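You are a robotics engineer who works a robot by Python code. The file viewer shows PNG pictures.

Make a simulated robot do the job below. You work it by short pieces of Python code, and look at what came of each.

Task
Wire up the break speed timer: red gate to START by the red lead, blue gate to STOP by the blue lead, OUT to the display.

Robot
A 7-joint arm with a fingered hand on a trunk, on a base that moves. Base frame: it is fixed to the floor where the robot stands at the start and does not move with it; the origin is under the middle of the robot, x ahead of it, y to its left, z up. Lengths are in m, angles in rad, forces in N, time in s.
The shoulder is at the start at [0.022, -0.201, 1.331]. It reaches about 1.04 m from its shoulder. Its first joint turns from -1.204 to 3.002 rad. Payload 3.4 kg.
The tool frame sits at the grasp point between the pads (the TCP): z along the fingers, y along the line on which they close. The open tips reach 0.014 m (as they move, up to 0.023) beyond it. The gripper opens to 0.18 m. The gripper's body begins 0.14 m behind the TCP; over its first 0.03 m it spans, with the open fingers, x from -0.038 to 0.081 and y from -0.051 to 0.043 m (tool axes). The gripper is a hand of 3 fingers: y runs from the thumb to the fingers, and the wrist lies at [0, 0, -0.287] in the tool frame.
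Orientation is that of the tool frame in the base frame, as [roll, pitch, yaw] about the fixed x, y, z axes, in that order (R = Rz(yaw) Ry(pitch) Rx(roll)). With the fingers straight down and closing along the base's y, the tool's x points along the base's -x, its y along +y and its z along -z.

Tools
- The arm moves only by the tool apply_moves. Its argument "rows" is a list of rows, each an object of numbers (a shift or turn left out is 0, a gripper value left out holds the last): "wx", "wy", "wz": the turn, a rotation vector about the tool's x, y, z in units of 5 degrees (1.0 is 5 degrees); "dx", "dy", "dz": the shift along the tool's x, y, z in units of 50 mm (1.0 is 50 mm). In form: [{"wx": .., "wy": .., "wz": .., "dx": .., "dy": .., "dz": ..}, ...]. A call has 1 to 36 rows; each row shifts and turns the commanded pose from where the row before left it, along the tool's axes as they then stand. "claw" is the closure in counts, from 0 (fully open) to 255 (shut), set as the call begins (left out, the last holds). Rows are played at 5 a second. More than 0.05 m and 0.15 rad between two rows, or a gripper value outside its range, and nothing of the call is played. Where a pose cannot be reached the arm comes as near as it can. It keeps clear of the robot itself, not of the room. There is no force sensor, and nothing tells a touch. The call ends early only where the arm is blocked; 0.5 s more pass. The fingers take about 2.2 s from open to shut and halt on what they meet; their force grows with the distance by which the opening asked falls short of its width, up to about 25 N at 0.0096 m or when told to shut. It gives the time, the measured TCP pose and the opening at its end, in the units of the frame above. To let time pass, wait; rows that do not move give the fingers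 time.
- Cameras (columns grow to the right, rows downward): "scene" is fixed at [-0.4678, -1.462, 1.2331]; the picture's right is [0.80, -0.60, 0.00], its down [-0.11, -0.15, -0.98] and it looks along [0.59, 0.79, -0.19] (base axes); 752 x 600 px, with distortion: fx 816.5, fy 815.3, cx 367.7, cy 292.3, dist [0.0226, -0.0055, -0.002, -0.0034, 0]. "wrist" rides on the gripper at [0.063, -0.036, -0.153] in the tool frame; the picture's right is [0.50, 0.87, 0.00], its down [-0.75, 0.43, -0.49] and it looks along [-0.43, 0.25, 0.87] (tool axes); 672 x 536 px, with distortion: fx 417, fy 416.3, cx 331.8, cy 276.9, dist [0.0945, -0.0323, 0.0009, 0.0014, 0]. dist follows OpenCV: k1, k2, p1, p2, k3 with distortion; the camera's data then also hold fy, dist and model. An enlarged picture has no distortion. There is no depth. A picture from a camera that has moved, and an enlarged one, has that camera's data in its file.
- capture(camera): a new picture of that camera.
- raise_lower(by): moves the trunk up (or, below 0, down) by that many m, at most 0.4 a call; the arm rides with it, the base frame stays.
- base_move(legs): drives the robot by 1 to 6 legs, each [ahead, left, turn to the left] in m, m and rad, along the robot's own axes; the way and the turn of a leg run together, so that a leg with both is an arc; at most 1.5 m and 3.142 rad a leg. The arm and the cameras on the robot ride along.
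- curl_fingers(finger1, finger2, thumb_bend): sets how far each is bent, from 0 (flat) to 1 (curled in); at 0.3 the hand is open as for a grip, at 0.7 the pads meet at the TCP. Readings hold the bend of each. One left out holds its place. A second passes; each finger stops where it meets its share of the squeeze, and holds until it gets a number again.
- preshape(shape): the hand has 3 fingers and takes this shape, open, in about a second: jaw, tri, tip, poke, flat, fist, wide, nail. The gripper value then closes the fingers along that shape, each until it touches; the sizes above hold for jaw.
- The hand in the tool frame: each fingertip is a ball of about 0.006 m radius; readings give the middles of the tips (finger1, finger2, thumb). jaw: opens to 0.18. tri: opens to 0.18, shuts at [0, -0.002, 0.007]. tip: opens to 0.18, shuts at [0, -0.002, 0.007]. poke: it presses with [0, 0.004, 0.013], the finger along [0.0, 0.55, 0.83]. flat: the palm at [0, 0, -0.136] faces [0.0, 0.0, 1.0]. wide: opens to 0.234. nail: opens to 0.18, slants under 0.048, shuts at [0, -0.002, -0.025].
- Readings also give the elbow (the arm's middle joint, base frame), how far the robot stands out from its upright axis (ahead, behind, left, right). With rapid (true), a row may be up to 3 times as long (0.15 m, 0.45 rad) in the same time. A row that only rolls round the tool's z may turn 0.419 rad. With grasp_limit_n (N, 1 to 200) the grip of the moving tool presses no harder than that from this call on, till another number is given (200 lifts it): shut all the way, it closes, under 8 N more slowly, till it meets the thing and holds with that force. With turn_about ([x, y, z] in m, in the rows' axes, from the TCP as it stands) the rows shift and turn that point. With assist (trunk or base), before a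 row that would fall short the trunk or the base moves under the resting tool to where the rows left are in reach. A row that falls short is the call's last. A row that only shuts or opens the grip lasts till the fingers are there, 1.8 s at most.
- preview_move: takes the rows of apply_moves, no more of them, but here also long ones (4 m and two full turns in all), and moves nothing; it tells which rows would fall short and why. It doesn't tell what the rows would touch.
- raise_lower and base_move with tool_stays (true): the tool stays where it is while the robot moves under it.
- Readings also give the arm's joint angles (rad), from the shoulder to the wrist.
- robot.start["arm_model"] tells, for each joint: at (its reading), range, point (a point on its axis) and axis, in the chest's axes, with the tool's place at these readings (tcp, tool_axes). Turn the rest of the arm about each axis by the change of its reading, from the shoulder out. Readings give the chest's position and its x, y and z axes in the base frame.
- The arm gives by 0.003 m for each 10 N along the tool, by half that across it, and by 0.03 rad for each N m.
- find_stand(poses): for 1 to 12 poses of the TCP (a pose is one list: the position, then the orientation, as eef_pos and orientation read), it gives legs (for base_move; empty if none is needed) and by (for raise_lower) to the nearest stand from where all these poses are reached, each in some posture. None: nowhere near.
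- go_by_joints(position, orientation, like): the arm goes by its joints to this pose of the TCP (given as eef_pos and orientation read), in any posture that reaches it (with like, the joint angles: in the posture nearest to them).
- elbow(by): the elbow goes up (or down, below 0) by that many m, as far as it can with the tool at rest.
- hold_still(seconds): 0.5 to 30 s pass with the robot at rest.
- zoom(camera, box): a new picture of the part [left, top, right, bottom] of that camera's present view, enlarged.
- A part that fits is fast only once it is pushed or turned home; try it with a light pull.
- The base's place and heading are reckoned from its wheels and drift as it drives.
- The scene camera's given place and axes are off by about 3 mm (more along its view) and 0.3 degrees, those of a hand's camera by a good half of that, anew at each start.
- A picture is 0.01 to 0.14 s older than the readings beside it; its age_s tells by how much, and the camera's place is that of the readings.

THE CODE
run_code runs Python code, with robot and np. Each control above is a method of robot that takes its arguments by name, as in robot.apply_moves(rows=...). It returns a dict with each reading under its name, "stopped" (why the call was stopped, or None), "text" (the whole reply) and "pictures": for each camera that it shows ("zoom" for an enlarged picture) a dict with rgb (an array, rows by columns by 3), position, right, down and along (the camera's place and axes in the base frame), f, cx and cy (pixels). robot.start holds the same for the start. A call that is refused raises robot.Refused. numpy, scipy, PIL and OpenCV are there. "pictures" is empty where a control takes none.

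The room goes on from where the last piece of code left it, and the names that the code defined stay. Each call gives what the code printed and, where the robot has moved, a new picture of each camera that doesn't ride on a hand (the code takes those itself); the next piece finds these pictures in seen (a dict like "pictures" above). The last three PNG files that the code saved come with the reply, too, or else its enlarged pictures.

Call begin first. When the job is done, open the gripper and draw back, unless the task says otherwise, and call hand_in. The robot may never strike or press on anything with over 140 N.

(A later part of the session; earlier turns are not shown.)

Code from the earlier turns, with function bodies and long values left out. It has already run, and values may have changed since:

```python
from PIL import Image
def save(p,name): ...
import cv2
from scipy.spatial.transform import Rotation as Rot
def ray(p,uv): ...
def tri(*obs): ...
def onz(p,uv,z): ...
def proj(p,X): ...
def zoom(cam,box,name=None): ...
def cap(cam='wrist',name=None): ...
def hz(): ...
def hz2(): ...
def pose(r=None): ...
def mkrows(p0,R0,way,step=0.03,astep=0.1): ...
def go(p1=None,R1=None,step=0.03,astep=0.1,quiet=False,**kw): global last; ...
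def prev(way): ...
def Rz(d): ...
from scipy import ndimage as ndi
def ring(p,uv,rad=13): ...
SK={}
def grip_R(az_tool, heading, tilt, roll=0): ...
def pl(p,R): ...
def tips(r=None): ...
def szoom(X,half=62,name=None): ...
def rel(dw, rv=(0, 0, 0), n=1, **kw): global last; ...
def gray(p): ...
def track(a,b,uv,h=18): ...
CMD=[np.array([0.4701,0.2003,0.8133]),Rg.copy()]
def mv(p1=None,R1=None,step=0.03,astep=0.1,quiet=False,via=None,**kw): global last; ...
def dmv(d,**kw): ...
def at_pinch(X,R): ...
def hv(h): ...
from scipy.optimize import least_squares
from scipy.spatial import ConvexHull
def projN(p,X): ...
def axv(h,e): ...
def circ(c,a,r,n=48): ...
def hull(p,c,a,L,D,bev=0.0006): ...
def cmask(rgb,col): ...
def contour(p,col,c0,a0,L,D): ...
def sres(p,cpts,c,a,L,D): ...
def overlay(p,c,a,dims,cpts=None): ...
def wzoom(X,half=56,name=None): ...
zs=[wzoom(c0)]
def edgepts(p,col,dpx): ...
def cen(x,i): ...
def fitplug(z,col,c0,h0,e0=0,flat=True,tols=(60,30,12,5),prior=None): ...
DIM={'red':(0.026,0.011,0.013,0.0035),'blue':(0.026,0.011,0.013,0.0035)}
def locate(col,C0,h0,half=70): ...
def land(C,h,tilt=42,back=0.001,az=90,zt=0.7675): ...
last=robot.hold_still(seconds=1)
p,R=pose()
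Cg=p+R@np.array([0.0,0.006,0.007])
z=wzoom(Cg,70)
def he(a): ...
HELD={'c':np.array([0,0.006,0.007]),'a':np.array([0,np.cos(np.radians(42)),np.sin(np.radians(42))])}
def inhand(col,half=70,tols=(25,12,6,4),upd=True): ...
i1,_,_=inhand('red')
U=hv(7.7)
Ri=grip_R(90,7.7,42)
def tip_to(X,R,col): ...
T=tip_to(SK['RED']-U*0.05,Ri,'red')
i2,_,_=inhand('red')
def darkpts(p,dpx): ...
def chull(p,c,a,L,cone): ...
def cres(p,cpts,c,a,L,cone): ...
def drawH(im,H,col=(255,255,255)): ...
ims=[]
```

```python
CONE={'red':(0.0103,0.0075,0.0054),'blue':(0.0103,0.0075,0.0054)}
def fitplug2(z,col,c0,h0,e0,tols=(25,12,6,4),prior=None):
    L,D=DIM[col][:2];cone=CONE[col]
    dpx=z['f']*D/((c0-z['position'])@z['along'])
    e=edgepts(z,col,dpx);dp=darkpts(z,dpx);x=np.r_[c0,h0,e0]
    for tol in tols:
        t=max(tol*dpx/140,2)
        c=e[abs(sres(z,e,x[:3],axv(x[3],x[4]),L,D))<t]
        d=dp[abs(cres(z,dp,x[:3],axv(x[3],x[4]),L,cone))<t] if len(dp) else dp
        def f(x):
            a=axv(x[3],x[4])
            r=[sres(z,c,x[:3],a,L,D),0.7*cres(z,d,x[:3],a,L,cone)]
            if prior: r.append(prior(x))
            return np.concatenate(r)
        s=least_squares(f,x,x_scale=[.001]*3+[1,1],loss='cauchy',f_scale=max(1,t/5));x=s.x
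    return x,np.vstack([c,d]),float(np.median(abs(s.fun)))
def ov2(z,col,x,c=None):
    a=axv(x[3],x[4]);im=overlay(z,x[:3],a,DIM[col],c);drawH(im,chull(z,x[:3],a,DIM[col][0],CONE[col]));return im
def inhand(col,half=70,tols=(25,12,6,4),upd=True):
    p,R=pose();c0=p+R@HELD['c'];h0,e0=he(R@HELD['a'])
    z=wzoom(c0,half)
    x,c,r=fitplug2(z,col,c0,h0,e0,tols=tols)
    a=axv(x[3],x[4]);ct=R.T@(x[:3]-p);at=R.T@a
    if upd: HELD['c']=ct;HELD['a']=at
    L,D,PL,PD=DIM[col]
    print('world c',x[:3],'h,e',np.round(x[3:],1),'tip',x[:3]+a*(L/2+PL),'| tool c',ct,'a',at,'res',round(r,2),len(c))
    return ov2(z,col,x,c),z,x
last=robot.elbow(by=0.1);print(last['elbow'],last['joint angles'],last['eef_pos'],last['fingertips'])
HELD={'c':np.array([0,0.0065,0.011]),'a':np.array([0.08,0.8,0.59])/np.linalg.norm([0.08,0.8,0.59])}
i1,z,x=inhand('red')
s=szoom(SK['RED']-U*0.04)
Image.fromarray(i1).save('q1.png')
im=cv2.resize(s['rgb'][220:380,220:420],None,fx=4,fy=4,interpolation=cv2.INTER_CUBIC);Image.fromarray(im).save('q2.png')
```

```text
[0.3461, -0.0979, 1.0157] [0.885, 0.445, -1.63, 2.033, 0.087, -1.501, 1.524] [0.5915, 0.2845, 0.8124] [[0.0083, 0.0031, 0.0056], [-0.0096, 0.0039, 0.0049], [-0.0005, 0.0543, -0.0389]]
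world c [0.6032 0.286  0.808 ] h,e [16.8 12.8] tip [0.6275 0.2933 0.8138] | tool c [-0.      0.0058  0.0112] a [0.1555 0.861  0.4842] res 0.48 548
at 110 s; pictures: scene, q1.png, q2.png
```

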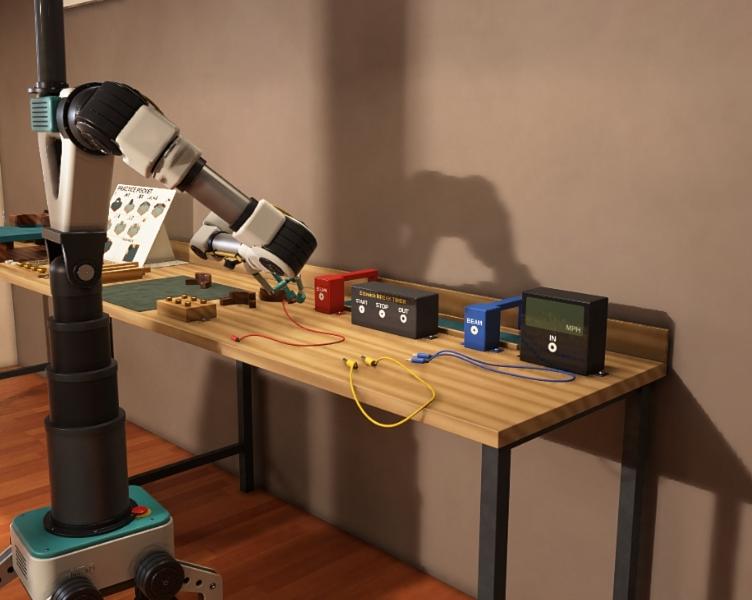

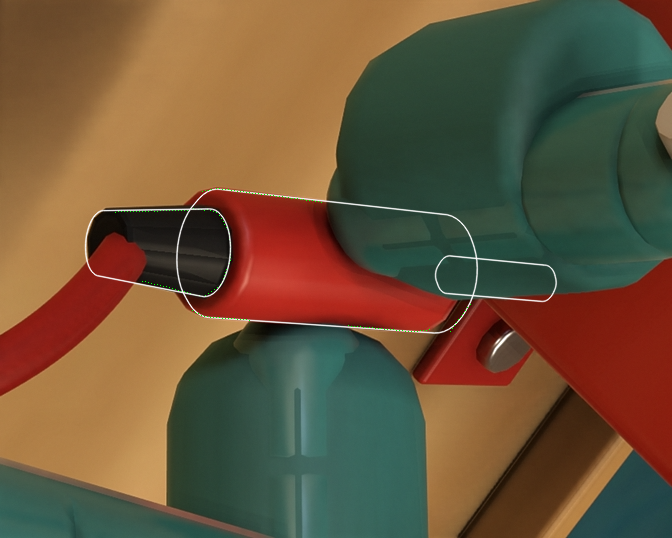

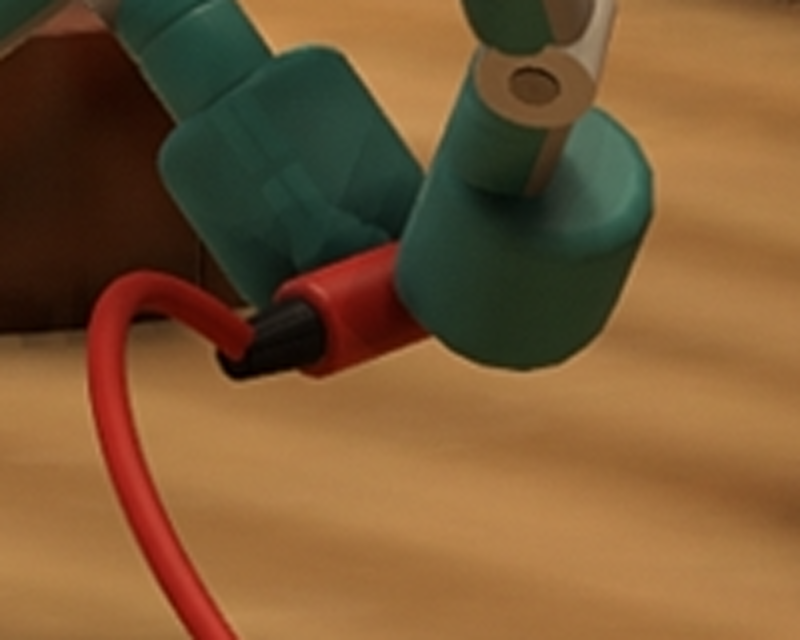

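```python
def align_R(roll,tilt=42,head=7.7,elev=0):
    R0=grip_R(90,head,tilt);a=R0@HELD['a'];u=axv(head,elev)
    v=np.cross(a,u);Rm=Rot.from_rotvec(v/np.linalg.norm(v)*np.arccos(np.clip(a@u,-1,1))).as_matrix()
    return Rot.from_rotvec(u*np.radians(roll)).as_matrix()@Rm@R0
p,R=pose();HELD['a']=R.T@axv(12.6,7.2)
Ri=align_R(-30);print(Ri[:,2])
T=tip_to(SK['RED']-U*0.03,Ri,'red')
prev([(T,Ri)])
mv(T,Ri,step=0.01,astep=0.06)
print(last['fingertips'],last['elbow'],last['joint angles'])
i1,z,x=inhand('red',upd=False)
s=szoom(SK['RED']-U*0.03)
Image.fromarray(i1).save('q1.png');save(s,'q2.png');cap('wrist','q3.png');
```

```text
[ 0.629  -0.3751 -0.6809]
every row is in reach
fingertips at the last pose, as now bent (base frame): [[0.618, 0.297, 0.806], [0.619, 0.281, 0.816], [0.63, 0.323, 0.868]]
at [0.6126 0.2902 0.8148] err [-0.4 -1.   2.4] ang [-0.01 -0.24  0.13] t 112.7
[[0.0083, 0.0031, 0.0056], [-0.0096, 0.0039, 0.0049], [-0.0005, 0.0543, -0.0389]] [0.3879, 0.0388, 1.0243] [0.993, 0.086, -1.714, 1.67, 0.251, -1.937, 1.351]
world c [0.6244 0.2891 0.8101] h,e [11.3  3.9] tip [0.6499 0.2942 0.8119] | tool c [0.0011 0.0063 0.0111] a [0.107  0.8595 0.4998] res 0.56 451
at 113 s; pictures: scene, q1.png, q2.png, q3.png
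```

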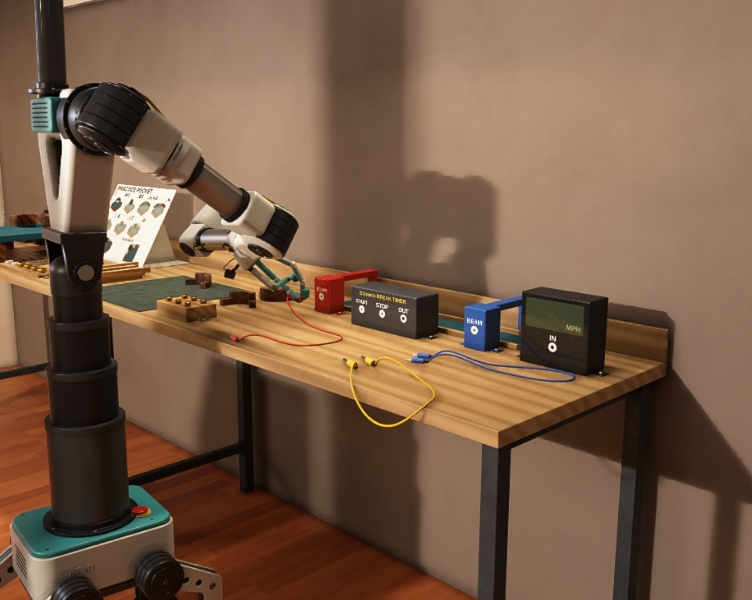

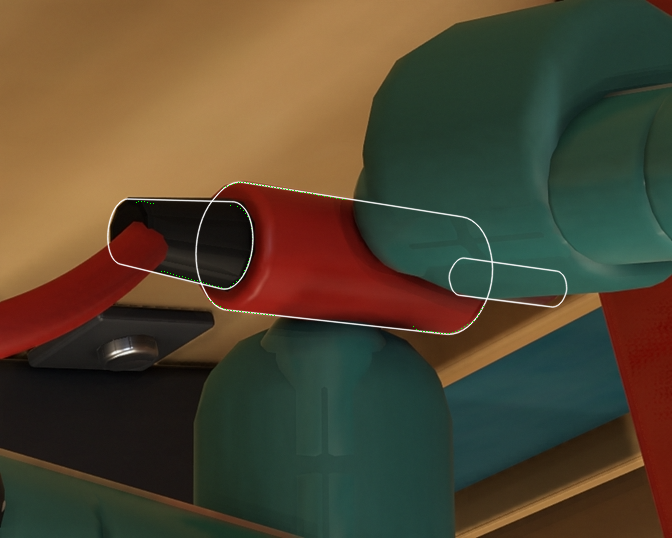

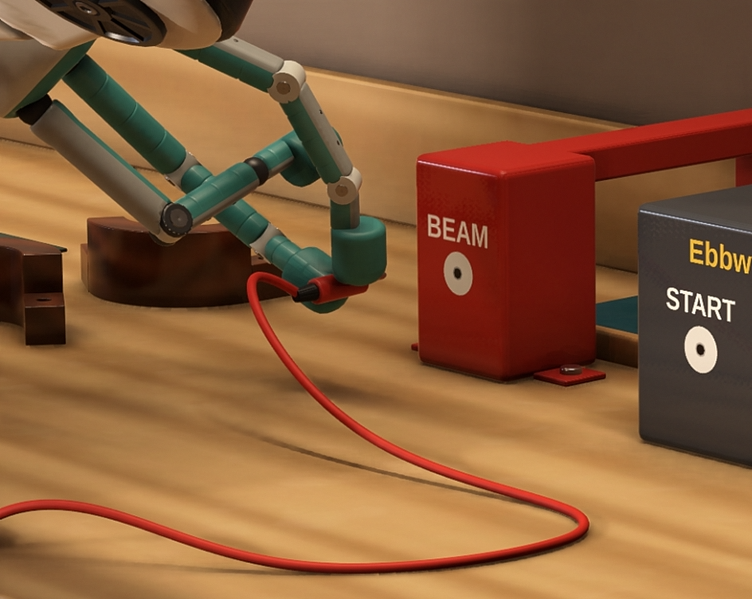

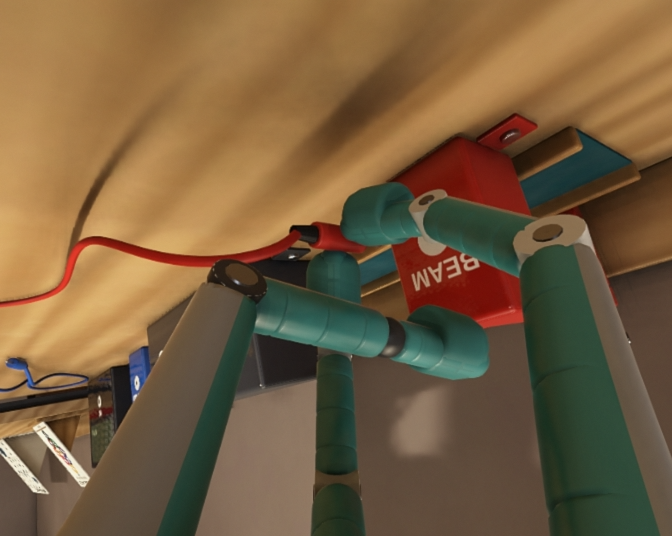

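```python
def whitepts(p,X0,r):
    a=cv2.GaussianBlur(p['rgb'],(0,0),0.8).astype(float)
    g=a[...,1]*0.5+a[...,0]*0.0+np.minimum(a[...,0],a[...,2])*0.5
    q=projN(p,np.vstack([circ(X0,U,r*k) for k in (0.55,0.7,0.85)]));q=q[(q[:,0]>0)&(q[:,1]>0)&(q[:,0]<g.shape[1]-1)&(q[:,1]<g.shape[0]-1)]
    hi=np.percentile(g[q[:,1].astype(int),q[:,0].astype(int)],75)
    q=projN(p,circ(X0,U,r*1.5));q=q[(q[:,0]>0)&(q[:,1]>0)&(q[:,0]<g.shape[1]-1)&(q[:,1]<g.shape[0]-1)]
    lo=np.percentile(g[q[:,1].astype(int),q[:,0].astype(int)],35)
    m=ndi.binary_opening(g>(hi+lo)/2,iterations=1)
    cs,_=cv2.findContours(m.astype(np.uint8),cv2.RETR_EXTERNAL,cv2.CHAIN_APPROX_NONE)
    c=np.vstack([k[:,0,:] for k in cs]).astype(float)
    teal=ndi.binary_dilation(ndi.binary_opening((a[...,1]>a[...,0]*1.3)&(a[...,1]>a[...,2]*0.9),iterations=1),iterations=5)
    teal[:3]=teal[-3:]=True;teal[:,:3]=teal[:,-3:]=True
    return c[~teal[c[:,1].astype(int),c[:,0].astype(int)]]
def rhull(p,X,r,n=None): return ConvexHull(projN(p,circ(X,U if n is None else n,r,72)))
def rres(p,c,X,r,n=None):
    H=rhull(p,X,r,n);return (c@H.equations[:,:2].T+H.equations[:,2]).max(1)+0.5
def ringfit(p,X0,r,tols=(0.7,0.35,0.15,0.06,0.03),sd=0.003,freen=False):
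    X0=np.array(X0,float);X=X0.copy();rpx=p['f']*r/((X-p['position'])@p['along'])
    d=X0-p['position'];d/=np.linalg.norm(d);hn=7.7
    for tol in tols:
        e=whitepts(p,X,r);t=max(2,tol*rpx)
        c=e[abs(rres(p,e,X,r,hv(hn)))<t]
        s=least_squares(lambda Y:np.r_[rres(p,c,Y[:3],r,hv(Y[3])),np.ones(10)*((Y[:3]-X0)@d)/sd*0.3,np.ones(10)*(Y[3]-7.7)*(0.01 if freen else 5)],np.r_[X,hn],x_scale=[.001]*3+[1],loss='soft_l1',f_scale=max(1,t/5));X=s.x[:3];hn=s.x[3]
    im=p['rgb'].copy();drawH(im,rhull(p,X,r,hv(hn)),(255,255,0))
    for q in c[::3]: im[int(q[1]),int(q[0])]=(0,255,0)
    if freen: print('normal',hn)
    return X,im,float(np.median(abs(s.fun[:len(c)]))),len(c)
T0=CMD[0].copy();RZ=[];ims=[]
for d in [(-0.0,0,-0.012),(-0.025,-0.003,-0.012),(0,0.025,-0.004)]:
    mv(T0+d,step=0.008)
    z=wzoom(SK['RED'],60);X,im,r,n=ringfit(z,SK['RED'],0.0095,sd=0.05,freen=True);print(X,r,n);RZ.append((z,X));ims.append(im)
print(tri(*[(z,proj(z,X)) for z,X in RZ]))
Image.fromarray(np.hstack(ims)).save('q4.png')
mv(T0,step=0.008)
Image.fromarray(np.hstack(ims)[::1]).resize((1500,400)).save('q1.png')
```

```text
at [0.613  0.29   0.8027] err [ 0.  -1.2  2.3] ang [-0.07 -0.19 -0.07] t 113.6
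normal 41.91090754001908
[0.6133 0.3313 0.8272] 1.222397238456324 189
at [0.5864 0.2869 0.8006] err [-1.6 -1.3  0.2] ang [-0.07 -0.19 -0.07] t 115.0
normal 43.11075612597631
[0.6055 0.3291 0.827 ] 1.376801186092905 118
at [0.6111 0.316  0.8099] err [-1.9 -0.2  1.5] ang [-0.07 -0.14 -0.1 ] t 116.6
normal 21.421953499556853
[0.6315 0.3312 0.8246] 1.0104846272390944 286
(array([0.6985, 0.2921, 0.8077]), [0.0008, 0.0005, 0.0012])
at [0.6121 0.2902 0.8144] err [-0.9 -1.   2. ] ang [-0.07 -0.19 -0.07] t 117.8
at 118 s; pictures: scene, q1.png
```

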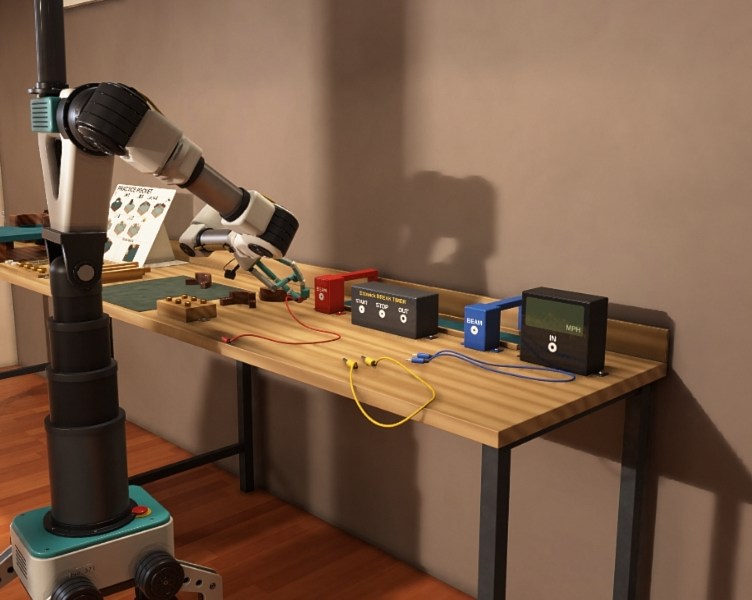

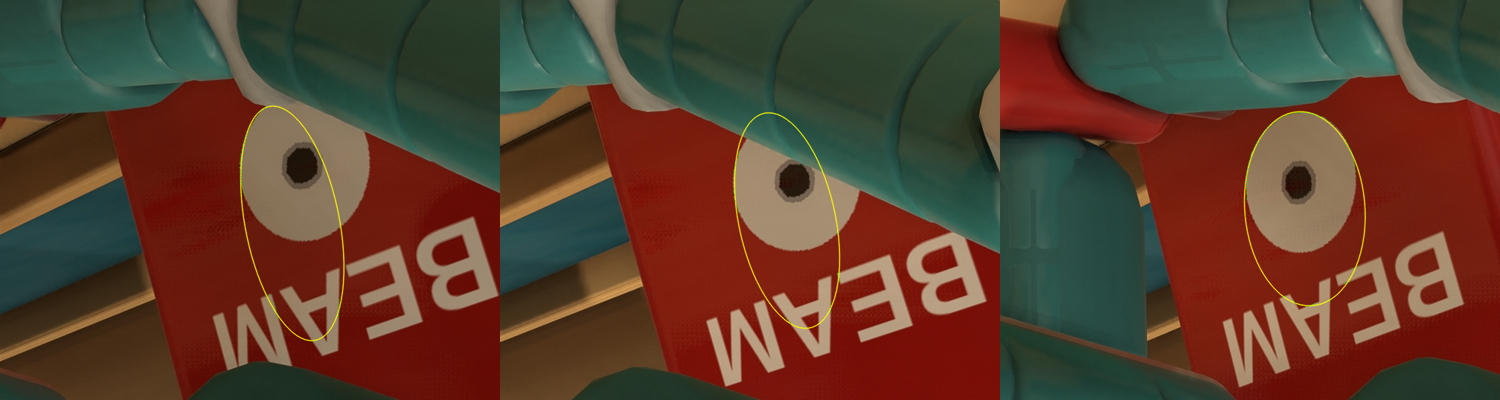

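```python
def holeuv(p,X0,r=0.0095):
    g=cv2.GaussianBlur(p['rgb'][...,1].astype(np.float32),(0,0),1)
    rpx=p['f']*r/((X0-p['position'])@p['along'])
    k1=cv2.GaussianBlur(g,(0,0),rpx*0.13);k2=cv2.GaussianBlur(g,(0,0),rpx*0.45)
    sc=(k2-k1)*(k2>np.percentile(k2,80));uv=proj(p,X0)
    yy,xx=np.mgrid[:g.shape[0],:g.shape[1]]
    sc=sc*(np.hypot(xx-uv[0],yy-uv[1])<rpx*1.3)
    y,x=np.unravel_index(sc.argmax(),sc.shape);return np.array([x,y],float)
def onray(p,uv,X0):
    o,d=ray(p,uv);return o+d*((X0-o)@d)
ims=[];ob=[]
for z,_ in RZ:
    X0=onray(z,holeuv(z,SK['RED']),SK['RED'])
    X,im,r,n=ringfit(z,X0,0.0095,tols=(0.3,0.15,0.06,0.03),sd=0.05,freen=True);print(X0,X,r,n);ims.append(im);ob.append((z,proj(z,X)))
print(tri(*ob))
Image.fromarray(np.hstack(ims)).resize((1500,400)).save('q1.png')
z=zoom('scene',[190,300,315,400],'q2.png')
```

```text
normal 7.929544396139133
[0.6823 0.3029 0.8055] [0.6857 0.3014 0.8046] 0.27010026224542116 398
normal 7.614939545150985
[0.6819 0.3017 0.807 ] [0.6863 0.3002 0.806 ] 0.2899702256186174 296
normal 7.739408080927683
[0.6831 0.3021 0.8072] [0.6867 0.3001 0.8063] 0.24664980189687924 483
(array([0.6869, 0.3003, 0.8055]), [0.0013, 0.0005, 0.0008])
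at 118 s; pictures: q1.png, q2.png
```

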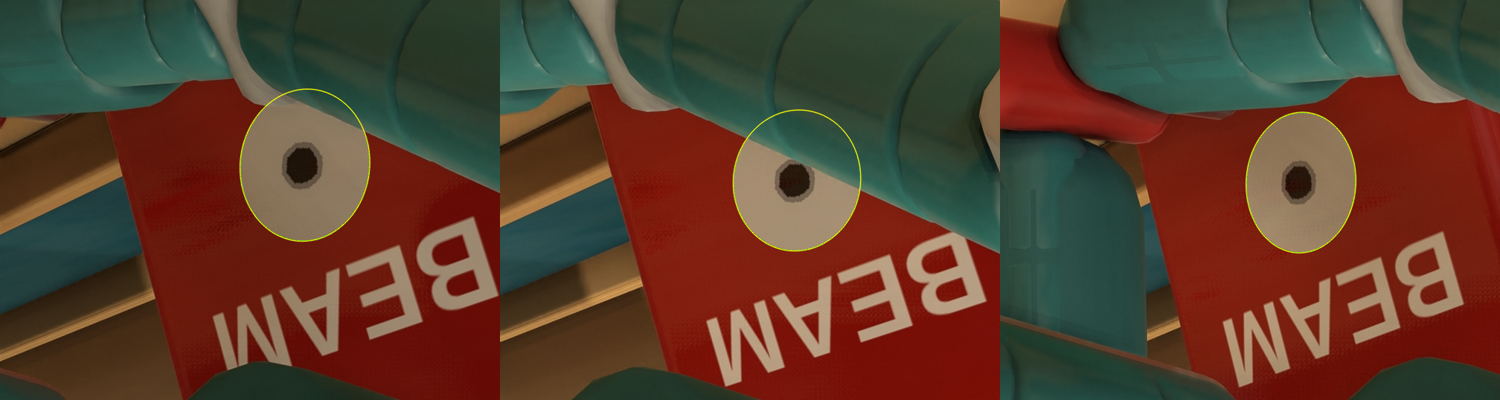

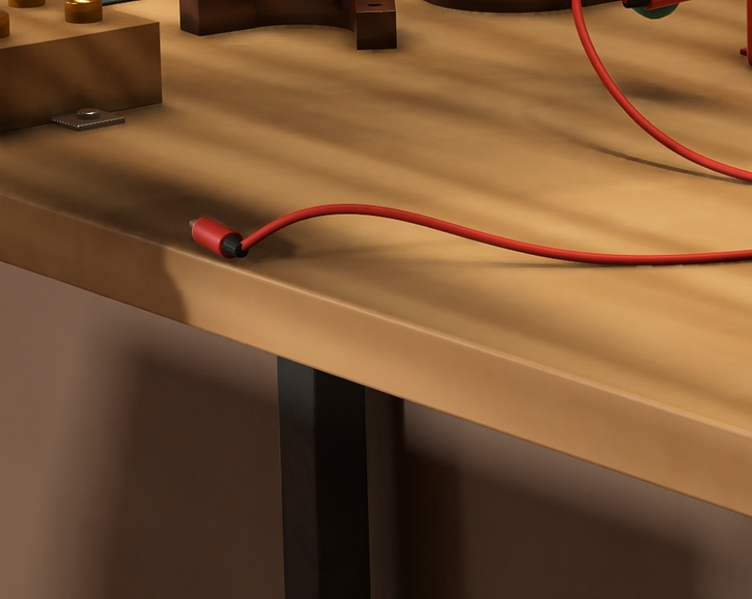

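```python
SK['RED']=np.array([0.6862,0.3006,0.8056])
Vl=np.array([-U[1],U[0],0]);Zv=np.array([0,0,1.]);B=np.array([U,Vl,Zv])
def up3(p,uv,h=(110,80),k=4):
    u0=int(round(uv[0]))-h[0];v0=int(round(uv[1]))-h[1];u0=max(u0,0);v0=max(v0,0)
    q=dict(p);q['rgb']=cv2.resize(p['rgb'][v0:v0+2*h[1],u0:u0+2*h[0]],None,fx=k,fy=k,interpolation=cv2.INTER_CUBIC)
    q['f']=p['f']*k;q['cx']=(p['cx']-u0+0.5)*k-0.5;q['cy']=(p['cy']-v0+0.5)*k-0.5;return q
def scene_view(name,x,col,Xs):
    # scene picture with the wrist-measured plug drawn relative to the socket as the scene camera sees it
    s=szoom(SK[name]-U*0.02)
    X0=onray(s,holeuv(s,SK[name]+SOFF),SK[name]+SOFF)
    q=up3(s,proj(s,X0-U*0.03))
    Xr,im,r,n=ringfit(q,X0,RR[name],tols=(0.3,0.15,0.1),sd=0.0001)
    off=Xr-Xs;q2=dict(q);q2['rgb']=im
    x2=x.copy();x2[:3]+=off
    return ov2(q2,col,x2),q,off,s
RR={'RED':0.0095,'START':0.0095,'STOP':0.0095,'BLUE':0.0095}
SOFF=np.zeros(3)
def measure(name,col,tag='q',ringtol=(0.3,0.15,0.06,0.03)):
    i1,z,x=inhand(col)
    zr=wzoom(SK[name],60)
    Xs,i2,r,n=ringfit(zr,SK[name],RR[name],tols=ringtol,sd=0.001)
    L,D,PL,PD=DIM[col];tip=x[:3]+axv(x[3],x[4])*(L/2+PL)
    print('socket',Xs,round(r,2),n,' socket-tip (fwd,left,up) mm',np.round(B@(Xs-tip)*1000,1))
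    i3,q,off,s=scene_view(name,x,col,Xs);print('scene off',off)
    Image.fromarray(np.hstack([i1,i2])).save(tag+'1.png');Image.fromarray(i3).save(tag+'2.png')
    return x,Xs,q,off
x,Xs,q,off=measure('RED','red')
```

```text
world c [0.6252 0.2869 0.8081] h,e [9.8 3.7] tip [0.6507 0.2913 0.8098] | tool c [-0.      0.0056  0.0137] a [0.0888 0.8537 0.5131] res 0.62 467
socket [0.6871 0.3003 0.8058] 0.3 228  socket-tip (fwd,left,up) mm [37.3  4.  -3.9]
scene off [-0.1437  0.0983  0.1278]
at 118 s; pictures: q1.png, q2.png
```

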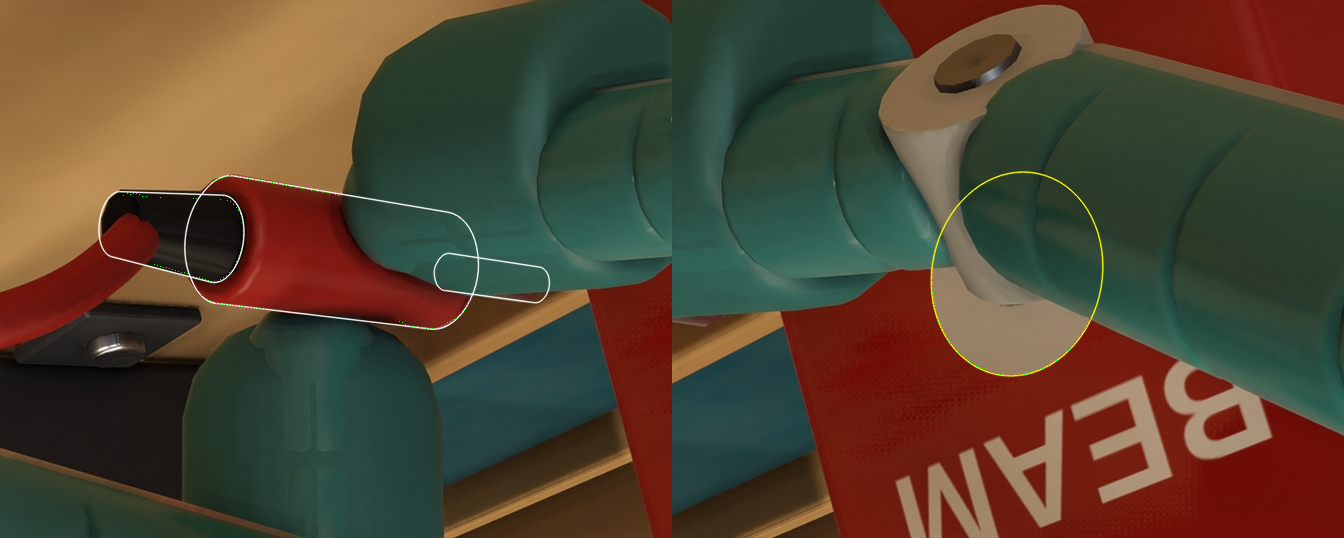

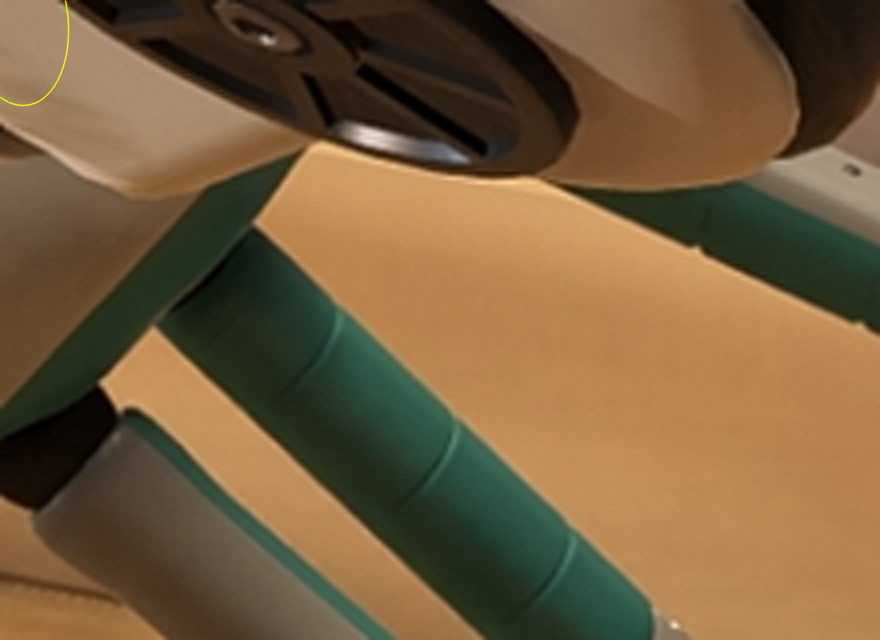

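```python
s=szoom(SK['RED']-U*0.02,name='q1.png')
print(proj(s,SK['RED']))
g=cv2.GaussianBlur(s['rgb'][...,1].astype(np.float32),(0,0),1)
sc=cv2.GaussianBlur(g,(0,0),10)-cv2.GaussianBlur(g,(0,0),3);u,v=proj(s,SK['RED']).astype(int)
sub=sc[v-50:v+50,u-50:u+50];yy,xx=np.unravel_index(sub.argmax(),sub.shape);uv=(u-50+xx,v-50+yy);print(uv)
SOFF=onray(s,uv,SK['RED'])-SK['RED'];print(SOFF)
i3,q,off,s=scene_view('RED',x,'red',Xs);print(off);Image.fromarray(i3).save('q2.png')
```

```text
[410.5702 292.5961]
(np.int64(433), np.int64(274))
[ 0.0091 -0.0041  0.0078]
[-0.144   0.098   0.1278]
at 118 s; pictures: q1.png, q2.png
```

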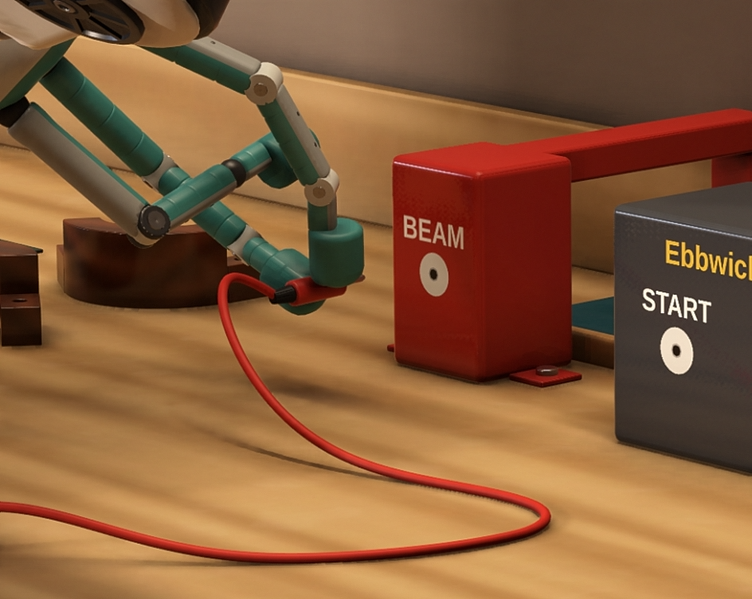

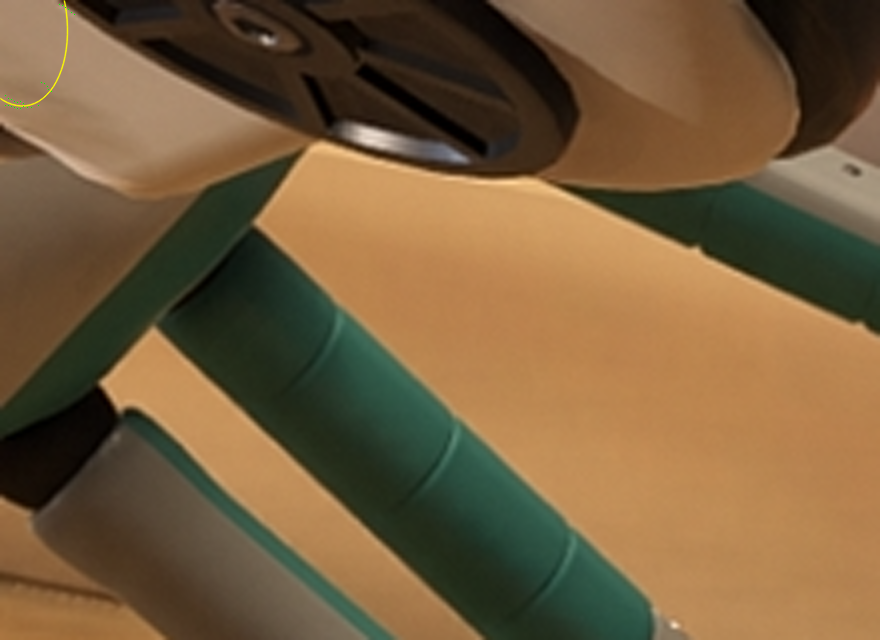

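```python
def holeuv(p,X0,r=0.0095,sr=1.0):
    g=p['rgb'].min(-1).astype(np.float32)
    rpx=p['f']*r/((X0-p['position'])@p['along'])
    sc=cv2.GaussianBlur(g,(0,0),rpx*0.45)-cv2.GaussianBlur(g,(0,0),rpx*0.13);uv=proj(p,X0)
    yy,xx=np.mgrid[:g.shape[0],:g.shape[1]]
    sc=np.where(np.hypot(xx-uv[0],yy-uv[1])<rpx*sr,sc,-999)
    y,x=np.unravel_index(sc.argmax(),sc.shape);return np.array([x,y],float)
i3,q,off,s=scene_view('RED',x,'red',Xs);print(off);Image.fromarray(np.vstack([i3[150:500],q['rgb'][150:500]])).save('q2.png')
```

```text
[ 0.0084 -0.004   0.0076]
at 118 s; pictures: q2.png
```

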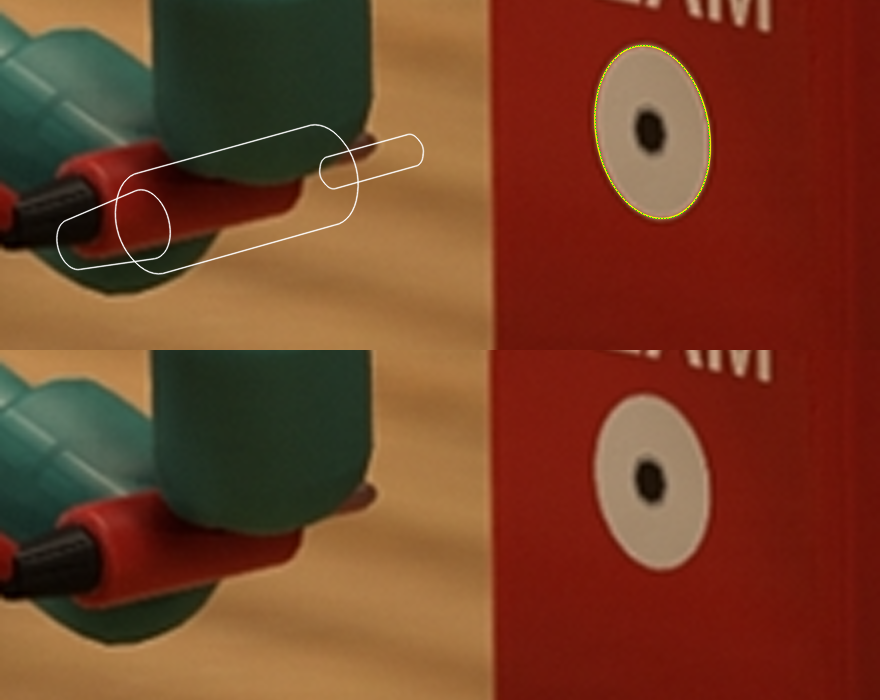

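```python
def alledges(p,col):
    m=cmask(p['rgb'],col);m=ndi.binary_closing(ndi.binary_opening(m,iterations=2),iterations=2)
    cs,_=cv2.findContours(m.astype(np.uint8),cv2.RETR_EXTERNAL,cv2.CHAIN_APPROX_NONE)
    return np.vstack([k[:,0,:] for k in cs]).astype(float)
def jointfit(z,q,off,col,x0,tols=(16,10,6,4),ws=1.0):
    L,D=DIM[col][:2];cone=CONE[col];x=np.r_[x0,0,0]
    dpx=z['f']*D/((x[:3]-z['position'])@z['along'])
    e=edgepts(z,col,dpx);dp=darkpts(z,dpx);es=alledges(q,col)
    for t in tols:
        a=axv(x[3],x[4])
        c=e[abs(sres(z,e,x[:3],a,L,D))<t]
        d=dp[abs(cres(z,dp,x[:3],a,L,cone))<t] if len(dp) else dp
        if len(d): d=d[sres(z,d,x[:3],a,L,D)>3]
        cs=es[abs(sres(q,es,x[:3]+off,a,L,D))<t*1.2]
        def f(x):
            a=axv(x[3],x[4])
            return np.concatenate([sres(z,c,x[:3],a,L,D)+x[5],0.5*cres(z,d,x[:3],a,L,cone),ws*0.6*(sres(q,cs,x[:3]+off,a,L,D)+x[6]),np.ones(10)*x[5]*0.3,np.ones(10)*x[6]*0.3])
        s=least_squares(f,x,x_scale=[.001]*3+[1,1,1,1],loss='cauchy',f_scale=max(1,t/5));x=s.x
    return x[:5],np.vstack([c,d]),cs,x[5:]
def measure(name,col,tag='q',ringtol=(0.3,0.15,0.06,0.03),tols=(16,10,6,4),init=None):
    global LM
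    p,R=pose();c0=p+R@HELD['c'];h0,e0=he(R@HELD['a'])
    z=wzoom(c0,70)
    zr=wzoom(SK[name],60)
    try: Xs,i2,r,n=ringfit(zr,SK[name],RR[name],tols=ringtol,sd=0.0003)
    except Exception as ex: Xs,i2,r,n=SK[name].copy(),zr['rgb'],9,0
    if n<60 or np.linalg.norm(Xs-SK[name])>0.004: print('ring not seen');Xs=SK[name].copy()
    s=szoom(SK[name]-U*0.02)
    X0=SK[name]+SOFF
    q=up3(s,proj(s,X0-U*0.025))
    Xr,im,rs,ns=ringfit(q,X0,RR[name],tols=(0.3,0.15,0.1),sd=0.0001)
    off=Xr-Xs
    # wrist-only first, keep the depth of the last joint fit
    d=c0-z['position'];d/=np.linalg.norm(d)
    x,c,r_=fitplug2(z,col,c0,h0,e0,prior=lambda x:np.r_[np.ones(40)*((x[:3]-c0)@d)*2000,np.ones(10)*(x[3]-h0)*0.3,np.ones(10)*(x[4]-e0)*0.3])
    x,c,cs,bias=jointfit(z,q,off,col,x,tols)
    a=axv(x[3],x[4]);HELD['c']=R.T@(x[:3]-p);HELD['a']=R.T@a
    L,D,PL,PD=DIM[col];tip=x[:3]+a*(L/2+PL);dl=B@(Xs-tip)
    print('socket',Xs,round(r,2),n,'off',off,'bias',bias,'\n h,e',np.round(x[3:],1),'tool c',HELD['c'],'a',HELD['a'],'tips',last['fingertips'][:2],'\n socket-tip (fwd,left,up) mm',np.round(dl*1000,1))
    q2=dict(q);q2['rgb']=im;x2=x.copy();x2[:3]+=off
    i3=ov2(q2,col,x2,cs)
    Image.fromarray(np.hstack([ov2(z,col,x,c),i2])).save(tag+'1.png');Image.fromarray(np.vstack([i3[130:500],q['rgb'][130:500]])).save(tag+'2.png')
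    LM=dict(x=x,Xs=Xs,dl=dl,z=z,q=q,off=off,tip=tip,s=s)
    return dl
p,R=pose();d=x[:3]-wzoom(x[:3])['position'];d/=np.linalg.norm(d)
HELD['c']=R.T@(x[:3]-d*0.005-p);SOFF=off.copy()
dl=measure('RED','red')
```

```text
socket [0.6866 0.3005 0.806 ] 0.31 228 off [ 0.0088 -0.0045  0.0075] bias [1.9919 1.582 ] 
 h,e [7.7 2.5] tool c [0.0019 0.0045 0.0087] a [0.0674 0.8363 0.5441] tips [[0.0083, 0.0031, 0.0056], [-0.0096, 0.0039, 0.0049]] 
 socket-tip (fwd,left,up) mm [40.5  1.6 -5.1]
at 118 s; pictures: q1.png, q2.png
```

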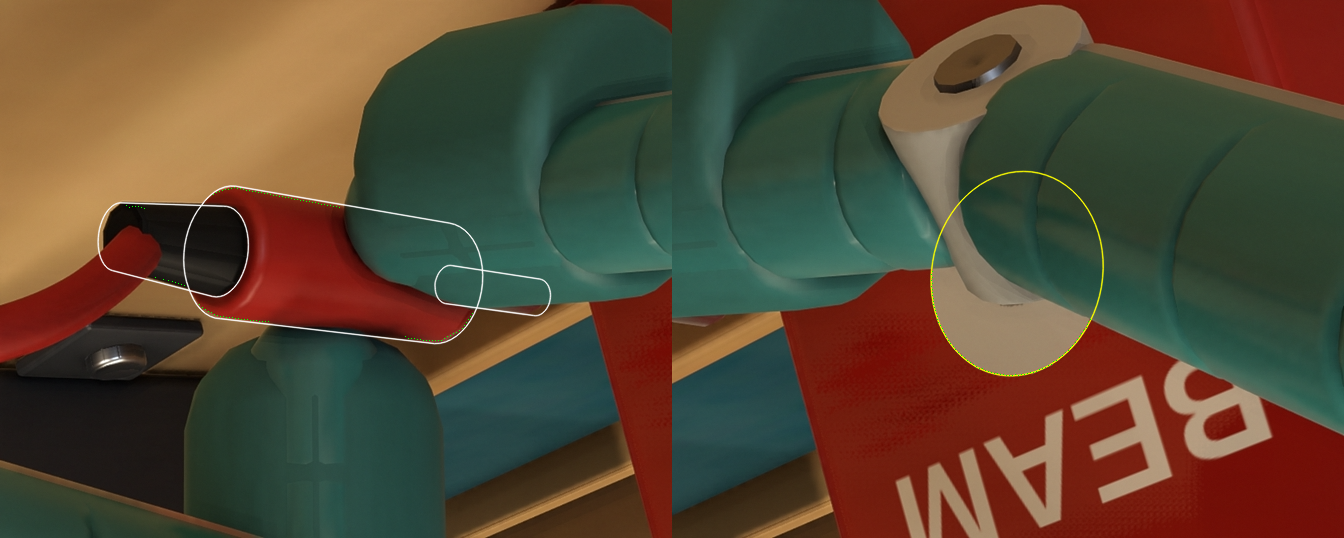

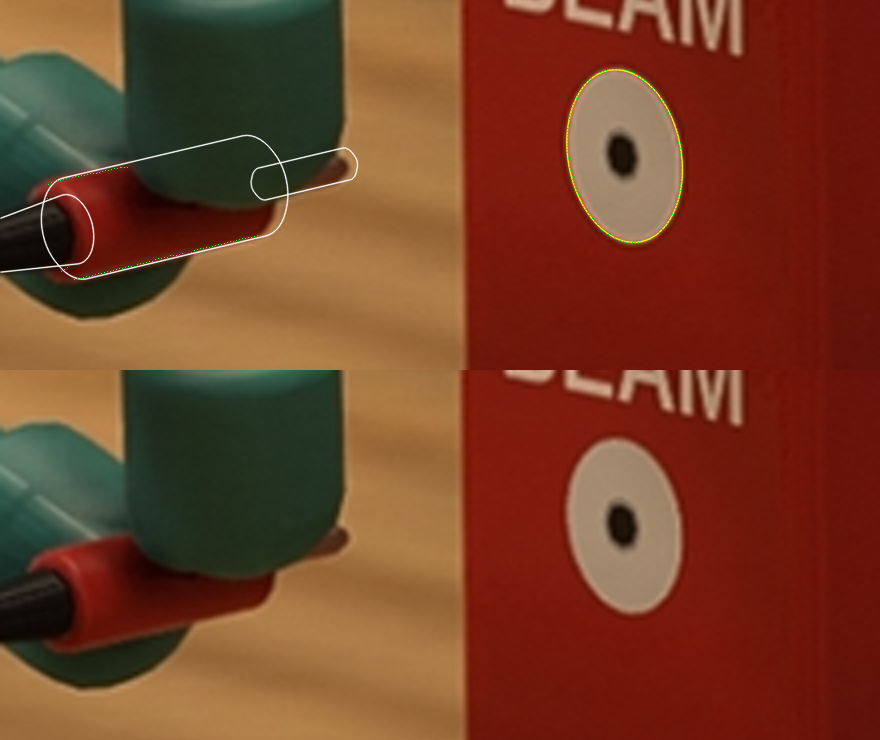

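```python
KS=[0.975]
def jointfit(z,q,off,col,x0,tols=(16,10,6,4),ws=1.0):
    L,D=DIM[col][:2];cone=np.array(CONE[col]);x=np.r_[x0,0,0,KS[0]]
    dpx=z['f']*D/((x[:3]-z['position'])@z['along'])
    e=edgepts(z,col,dpx);dp=darkpts(z,dpx);es=alledges(q,col)
    for t in tols:
        a=axv(x[3],x[4]);k=x[7]
        c=e[abs(sres(z,e,x[:3],a,L*k,D*k))<t]
        d=dp[abs(cres(z,dp,x[:3],a,L*k,cone*k))<t] if len(dp) else dp
        if len(d): d=d[sres(z,d,x[:3],a,L*k,D*k)>3]
        cs=es[abs(sres(q,es,x[:3]+off,a,L,D))<t*1.3]
        def f(x):
            a=axv(x[3],x[4]);k=x[7]
            return np.concatenate([sres(z,c,x[:3],a,L*k,D*k)+x[5],0.5*cres(z,d,x[:3],a,L*k,cone*k),ws*0.6*(sres(q,cs,x[:3]+off,a,L,D)+x[6]),np.ones(10)*x[5]*0.5,np.ones(10)*x[6]*0.5,np.ones(4)*(k-KS[0])*20])
        s=least_squares(f,x,x_scale=[.001]*3+[1,1,1,1,.01],loss='soft_l1' if t>8 else 'cauchy',f_scale=max(1,t/4));x=s.x
    return x[:5],np.vstack([c,d]),cs,x[5:]
p,R=pose();x=LM['x'];d=x[:3]-LM['z']['position'];d/=np.linalg.norm(d)
HELD['c']=R.T@(x[:3]-d*0.0014-p)
dl=measure('RED','red')
def turn_to_axis(gain=1.0):
    # new commanded orientation that lines the held plug up with U
    p,R=pose();a=R@HELD['a'];v=np.cross(a,U);ang=np.arcsin(np.linalg.norm(v))
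    return Rot.from_rotvec(v/np.linalg.norm(v)*ang*gain).as_matrix()
def approach(dl,gap,col,gain=1.0,step=0.008):
    L,D,PL,PD=DIM[col];Rm=turn_to_axis(gain)
    arm=CMD[1]@(HELD['c']+HELD['a']*(L/2+PL))
    T=CMD[0]+B.T@(dl-np.array([gap,0,0]))+arm-Rm@arm
    return mv(T,Rm@CMD[1],step=step,astep=0.04)
approach(dl,0.009,'red')
print(last['joint angles'])
dl=measure('RED','red')
```

```text
socket [0.6866 0.3005 0.806 ] 0.3 228 off [ 0.0088 -0.0045  0.0075] bias [-0.9486  1.3837  0.9586] 
 h,e [8.2 2.7] tool c [0.0019 0.0046 0.0087] a [0.0729 0.8396 0.5383] tips [[0.0083, 0.0031, 0.0056], [-0.0096, 0.0039, 0.0049]] 
 socket-tip (fwd,left,up) mm [40.4  1.3 -5.2]
at [0.6431 0.2955 0.8092] err [-0.9 -1.5  0.4] ang [-0.17 -0.12  0.31] t 119.0
[1.033, 0.056, -1.691, 1.56, 0.328, -1.866, 1.299]
socket [0.687  0.2996 0.8054] 0.32 323 off [ 0.0083 -0.0036  0.0081] bias [-3.37    1.1722  0.9239] 
 h,e [8.2 1.2] tool c [0.     0.0031 0.0077] a [0.0625 0.8513 0.521 ] tips [[0.0083, 0.0031, 0.0056], [-0.009, 0.0042, 0.0049]] 
 socket-tip (fwd,left,up) mm [11.3  0.8 -0.4]
at 119 s; pictures: scene, q1.png, q2.png
```

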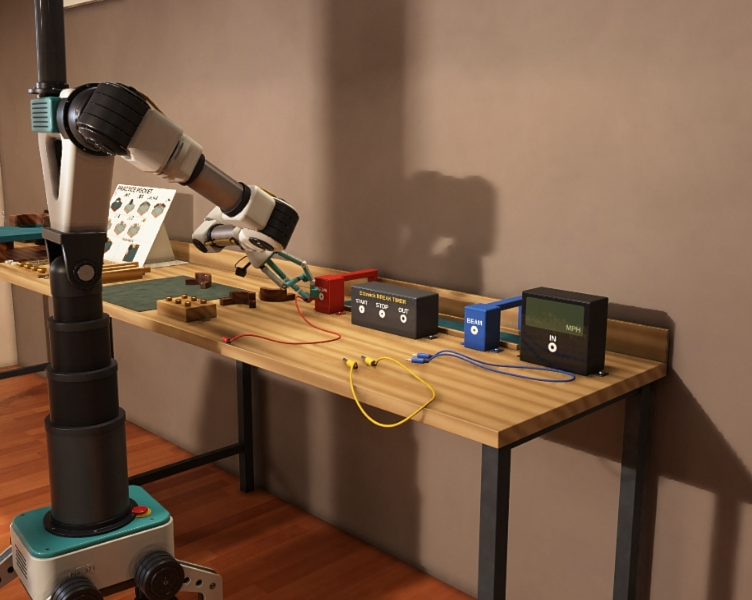

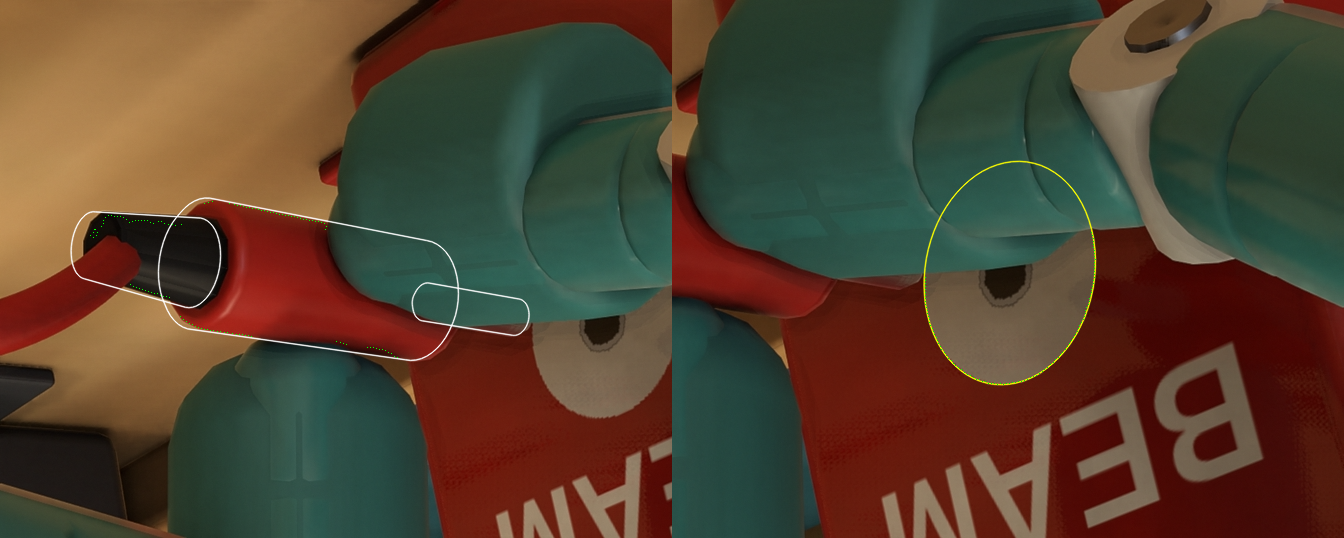

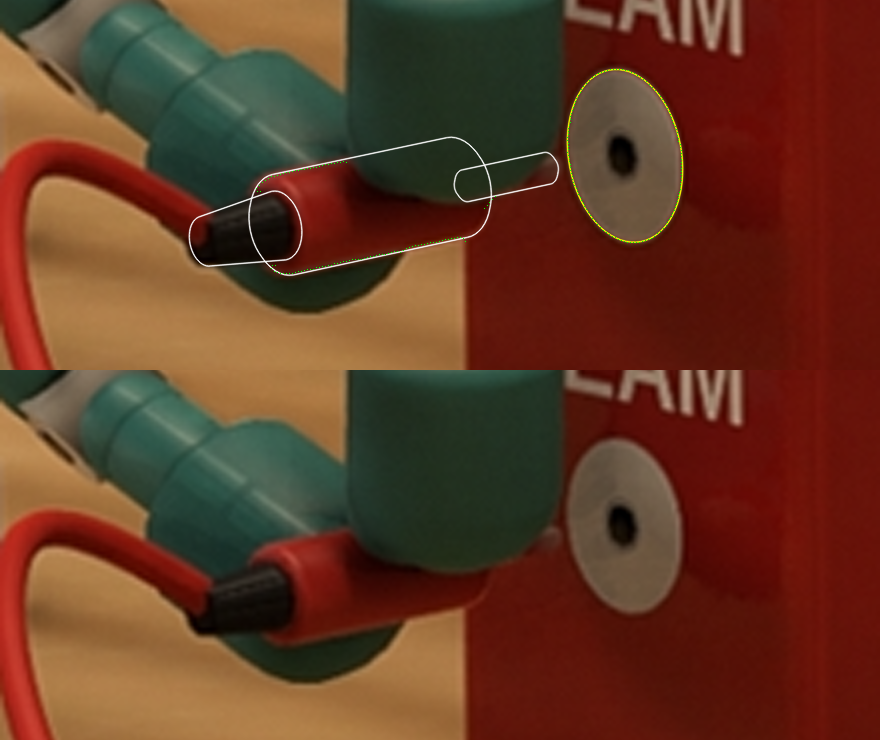

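```python
KS=[0.96]
def look(name,tag='q'):
    z=wzoom(SK[name]-U*0.018,75)
    s=szoom(SK[name]-U*0.02);q=up3(s,proj(s,SK[name]+SOFF-U*0.02),h=(105,67))
    return np.hstack([z['rgb'][:536],q['rgb'][:536]])
def bmv(f,l=0,u=0,**kw):
    return dmv(B.T@np.array([f,l,u])/1000,**kw)
bmv(9.5,0.6,-0.3,step=0.004);a1=look('RED');print(last['fingertips'][:2])
bmv(6,0,0,step=0.002);a2=look('RED');print(last['fingertips'][:2])
Image.fromarray(np.vstack([a1,a2])).save('q1.png')
```

```text
at [0.6525 0.2974 0.811 ] err [-0.9 -1.5  2.5] ang [-0.17 -0.12  0.31] t 120.2
[[0.0083, 0.0031, 0.0056], [-0.009, 0.0042, 0.0049]]
at [0.6593 0.2975 0.8101] err [-0.  -2.2  1.6] ang [-0.17 -0.12  0.31] t 121.4
[[0.0045, 0.0029, 0.0039], [-0.0066, 0.0024, 0.0038]]
at 121 s; pictures: scene, q1.png
```

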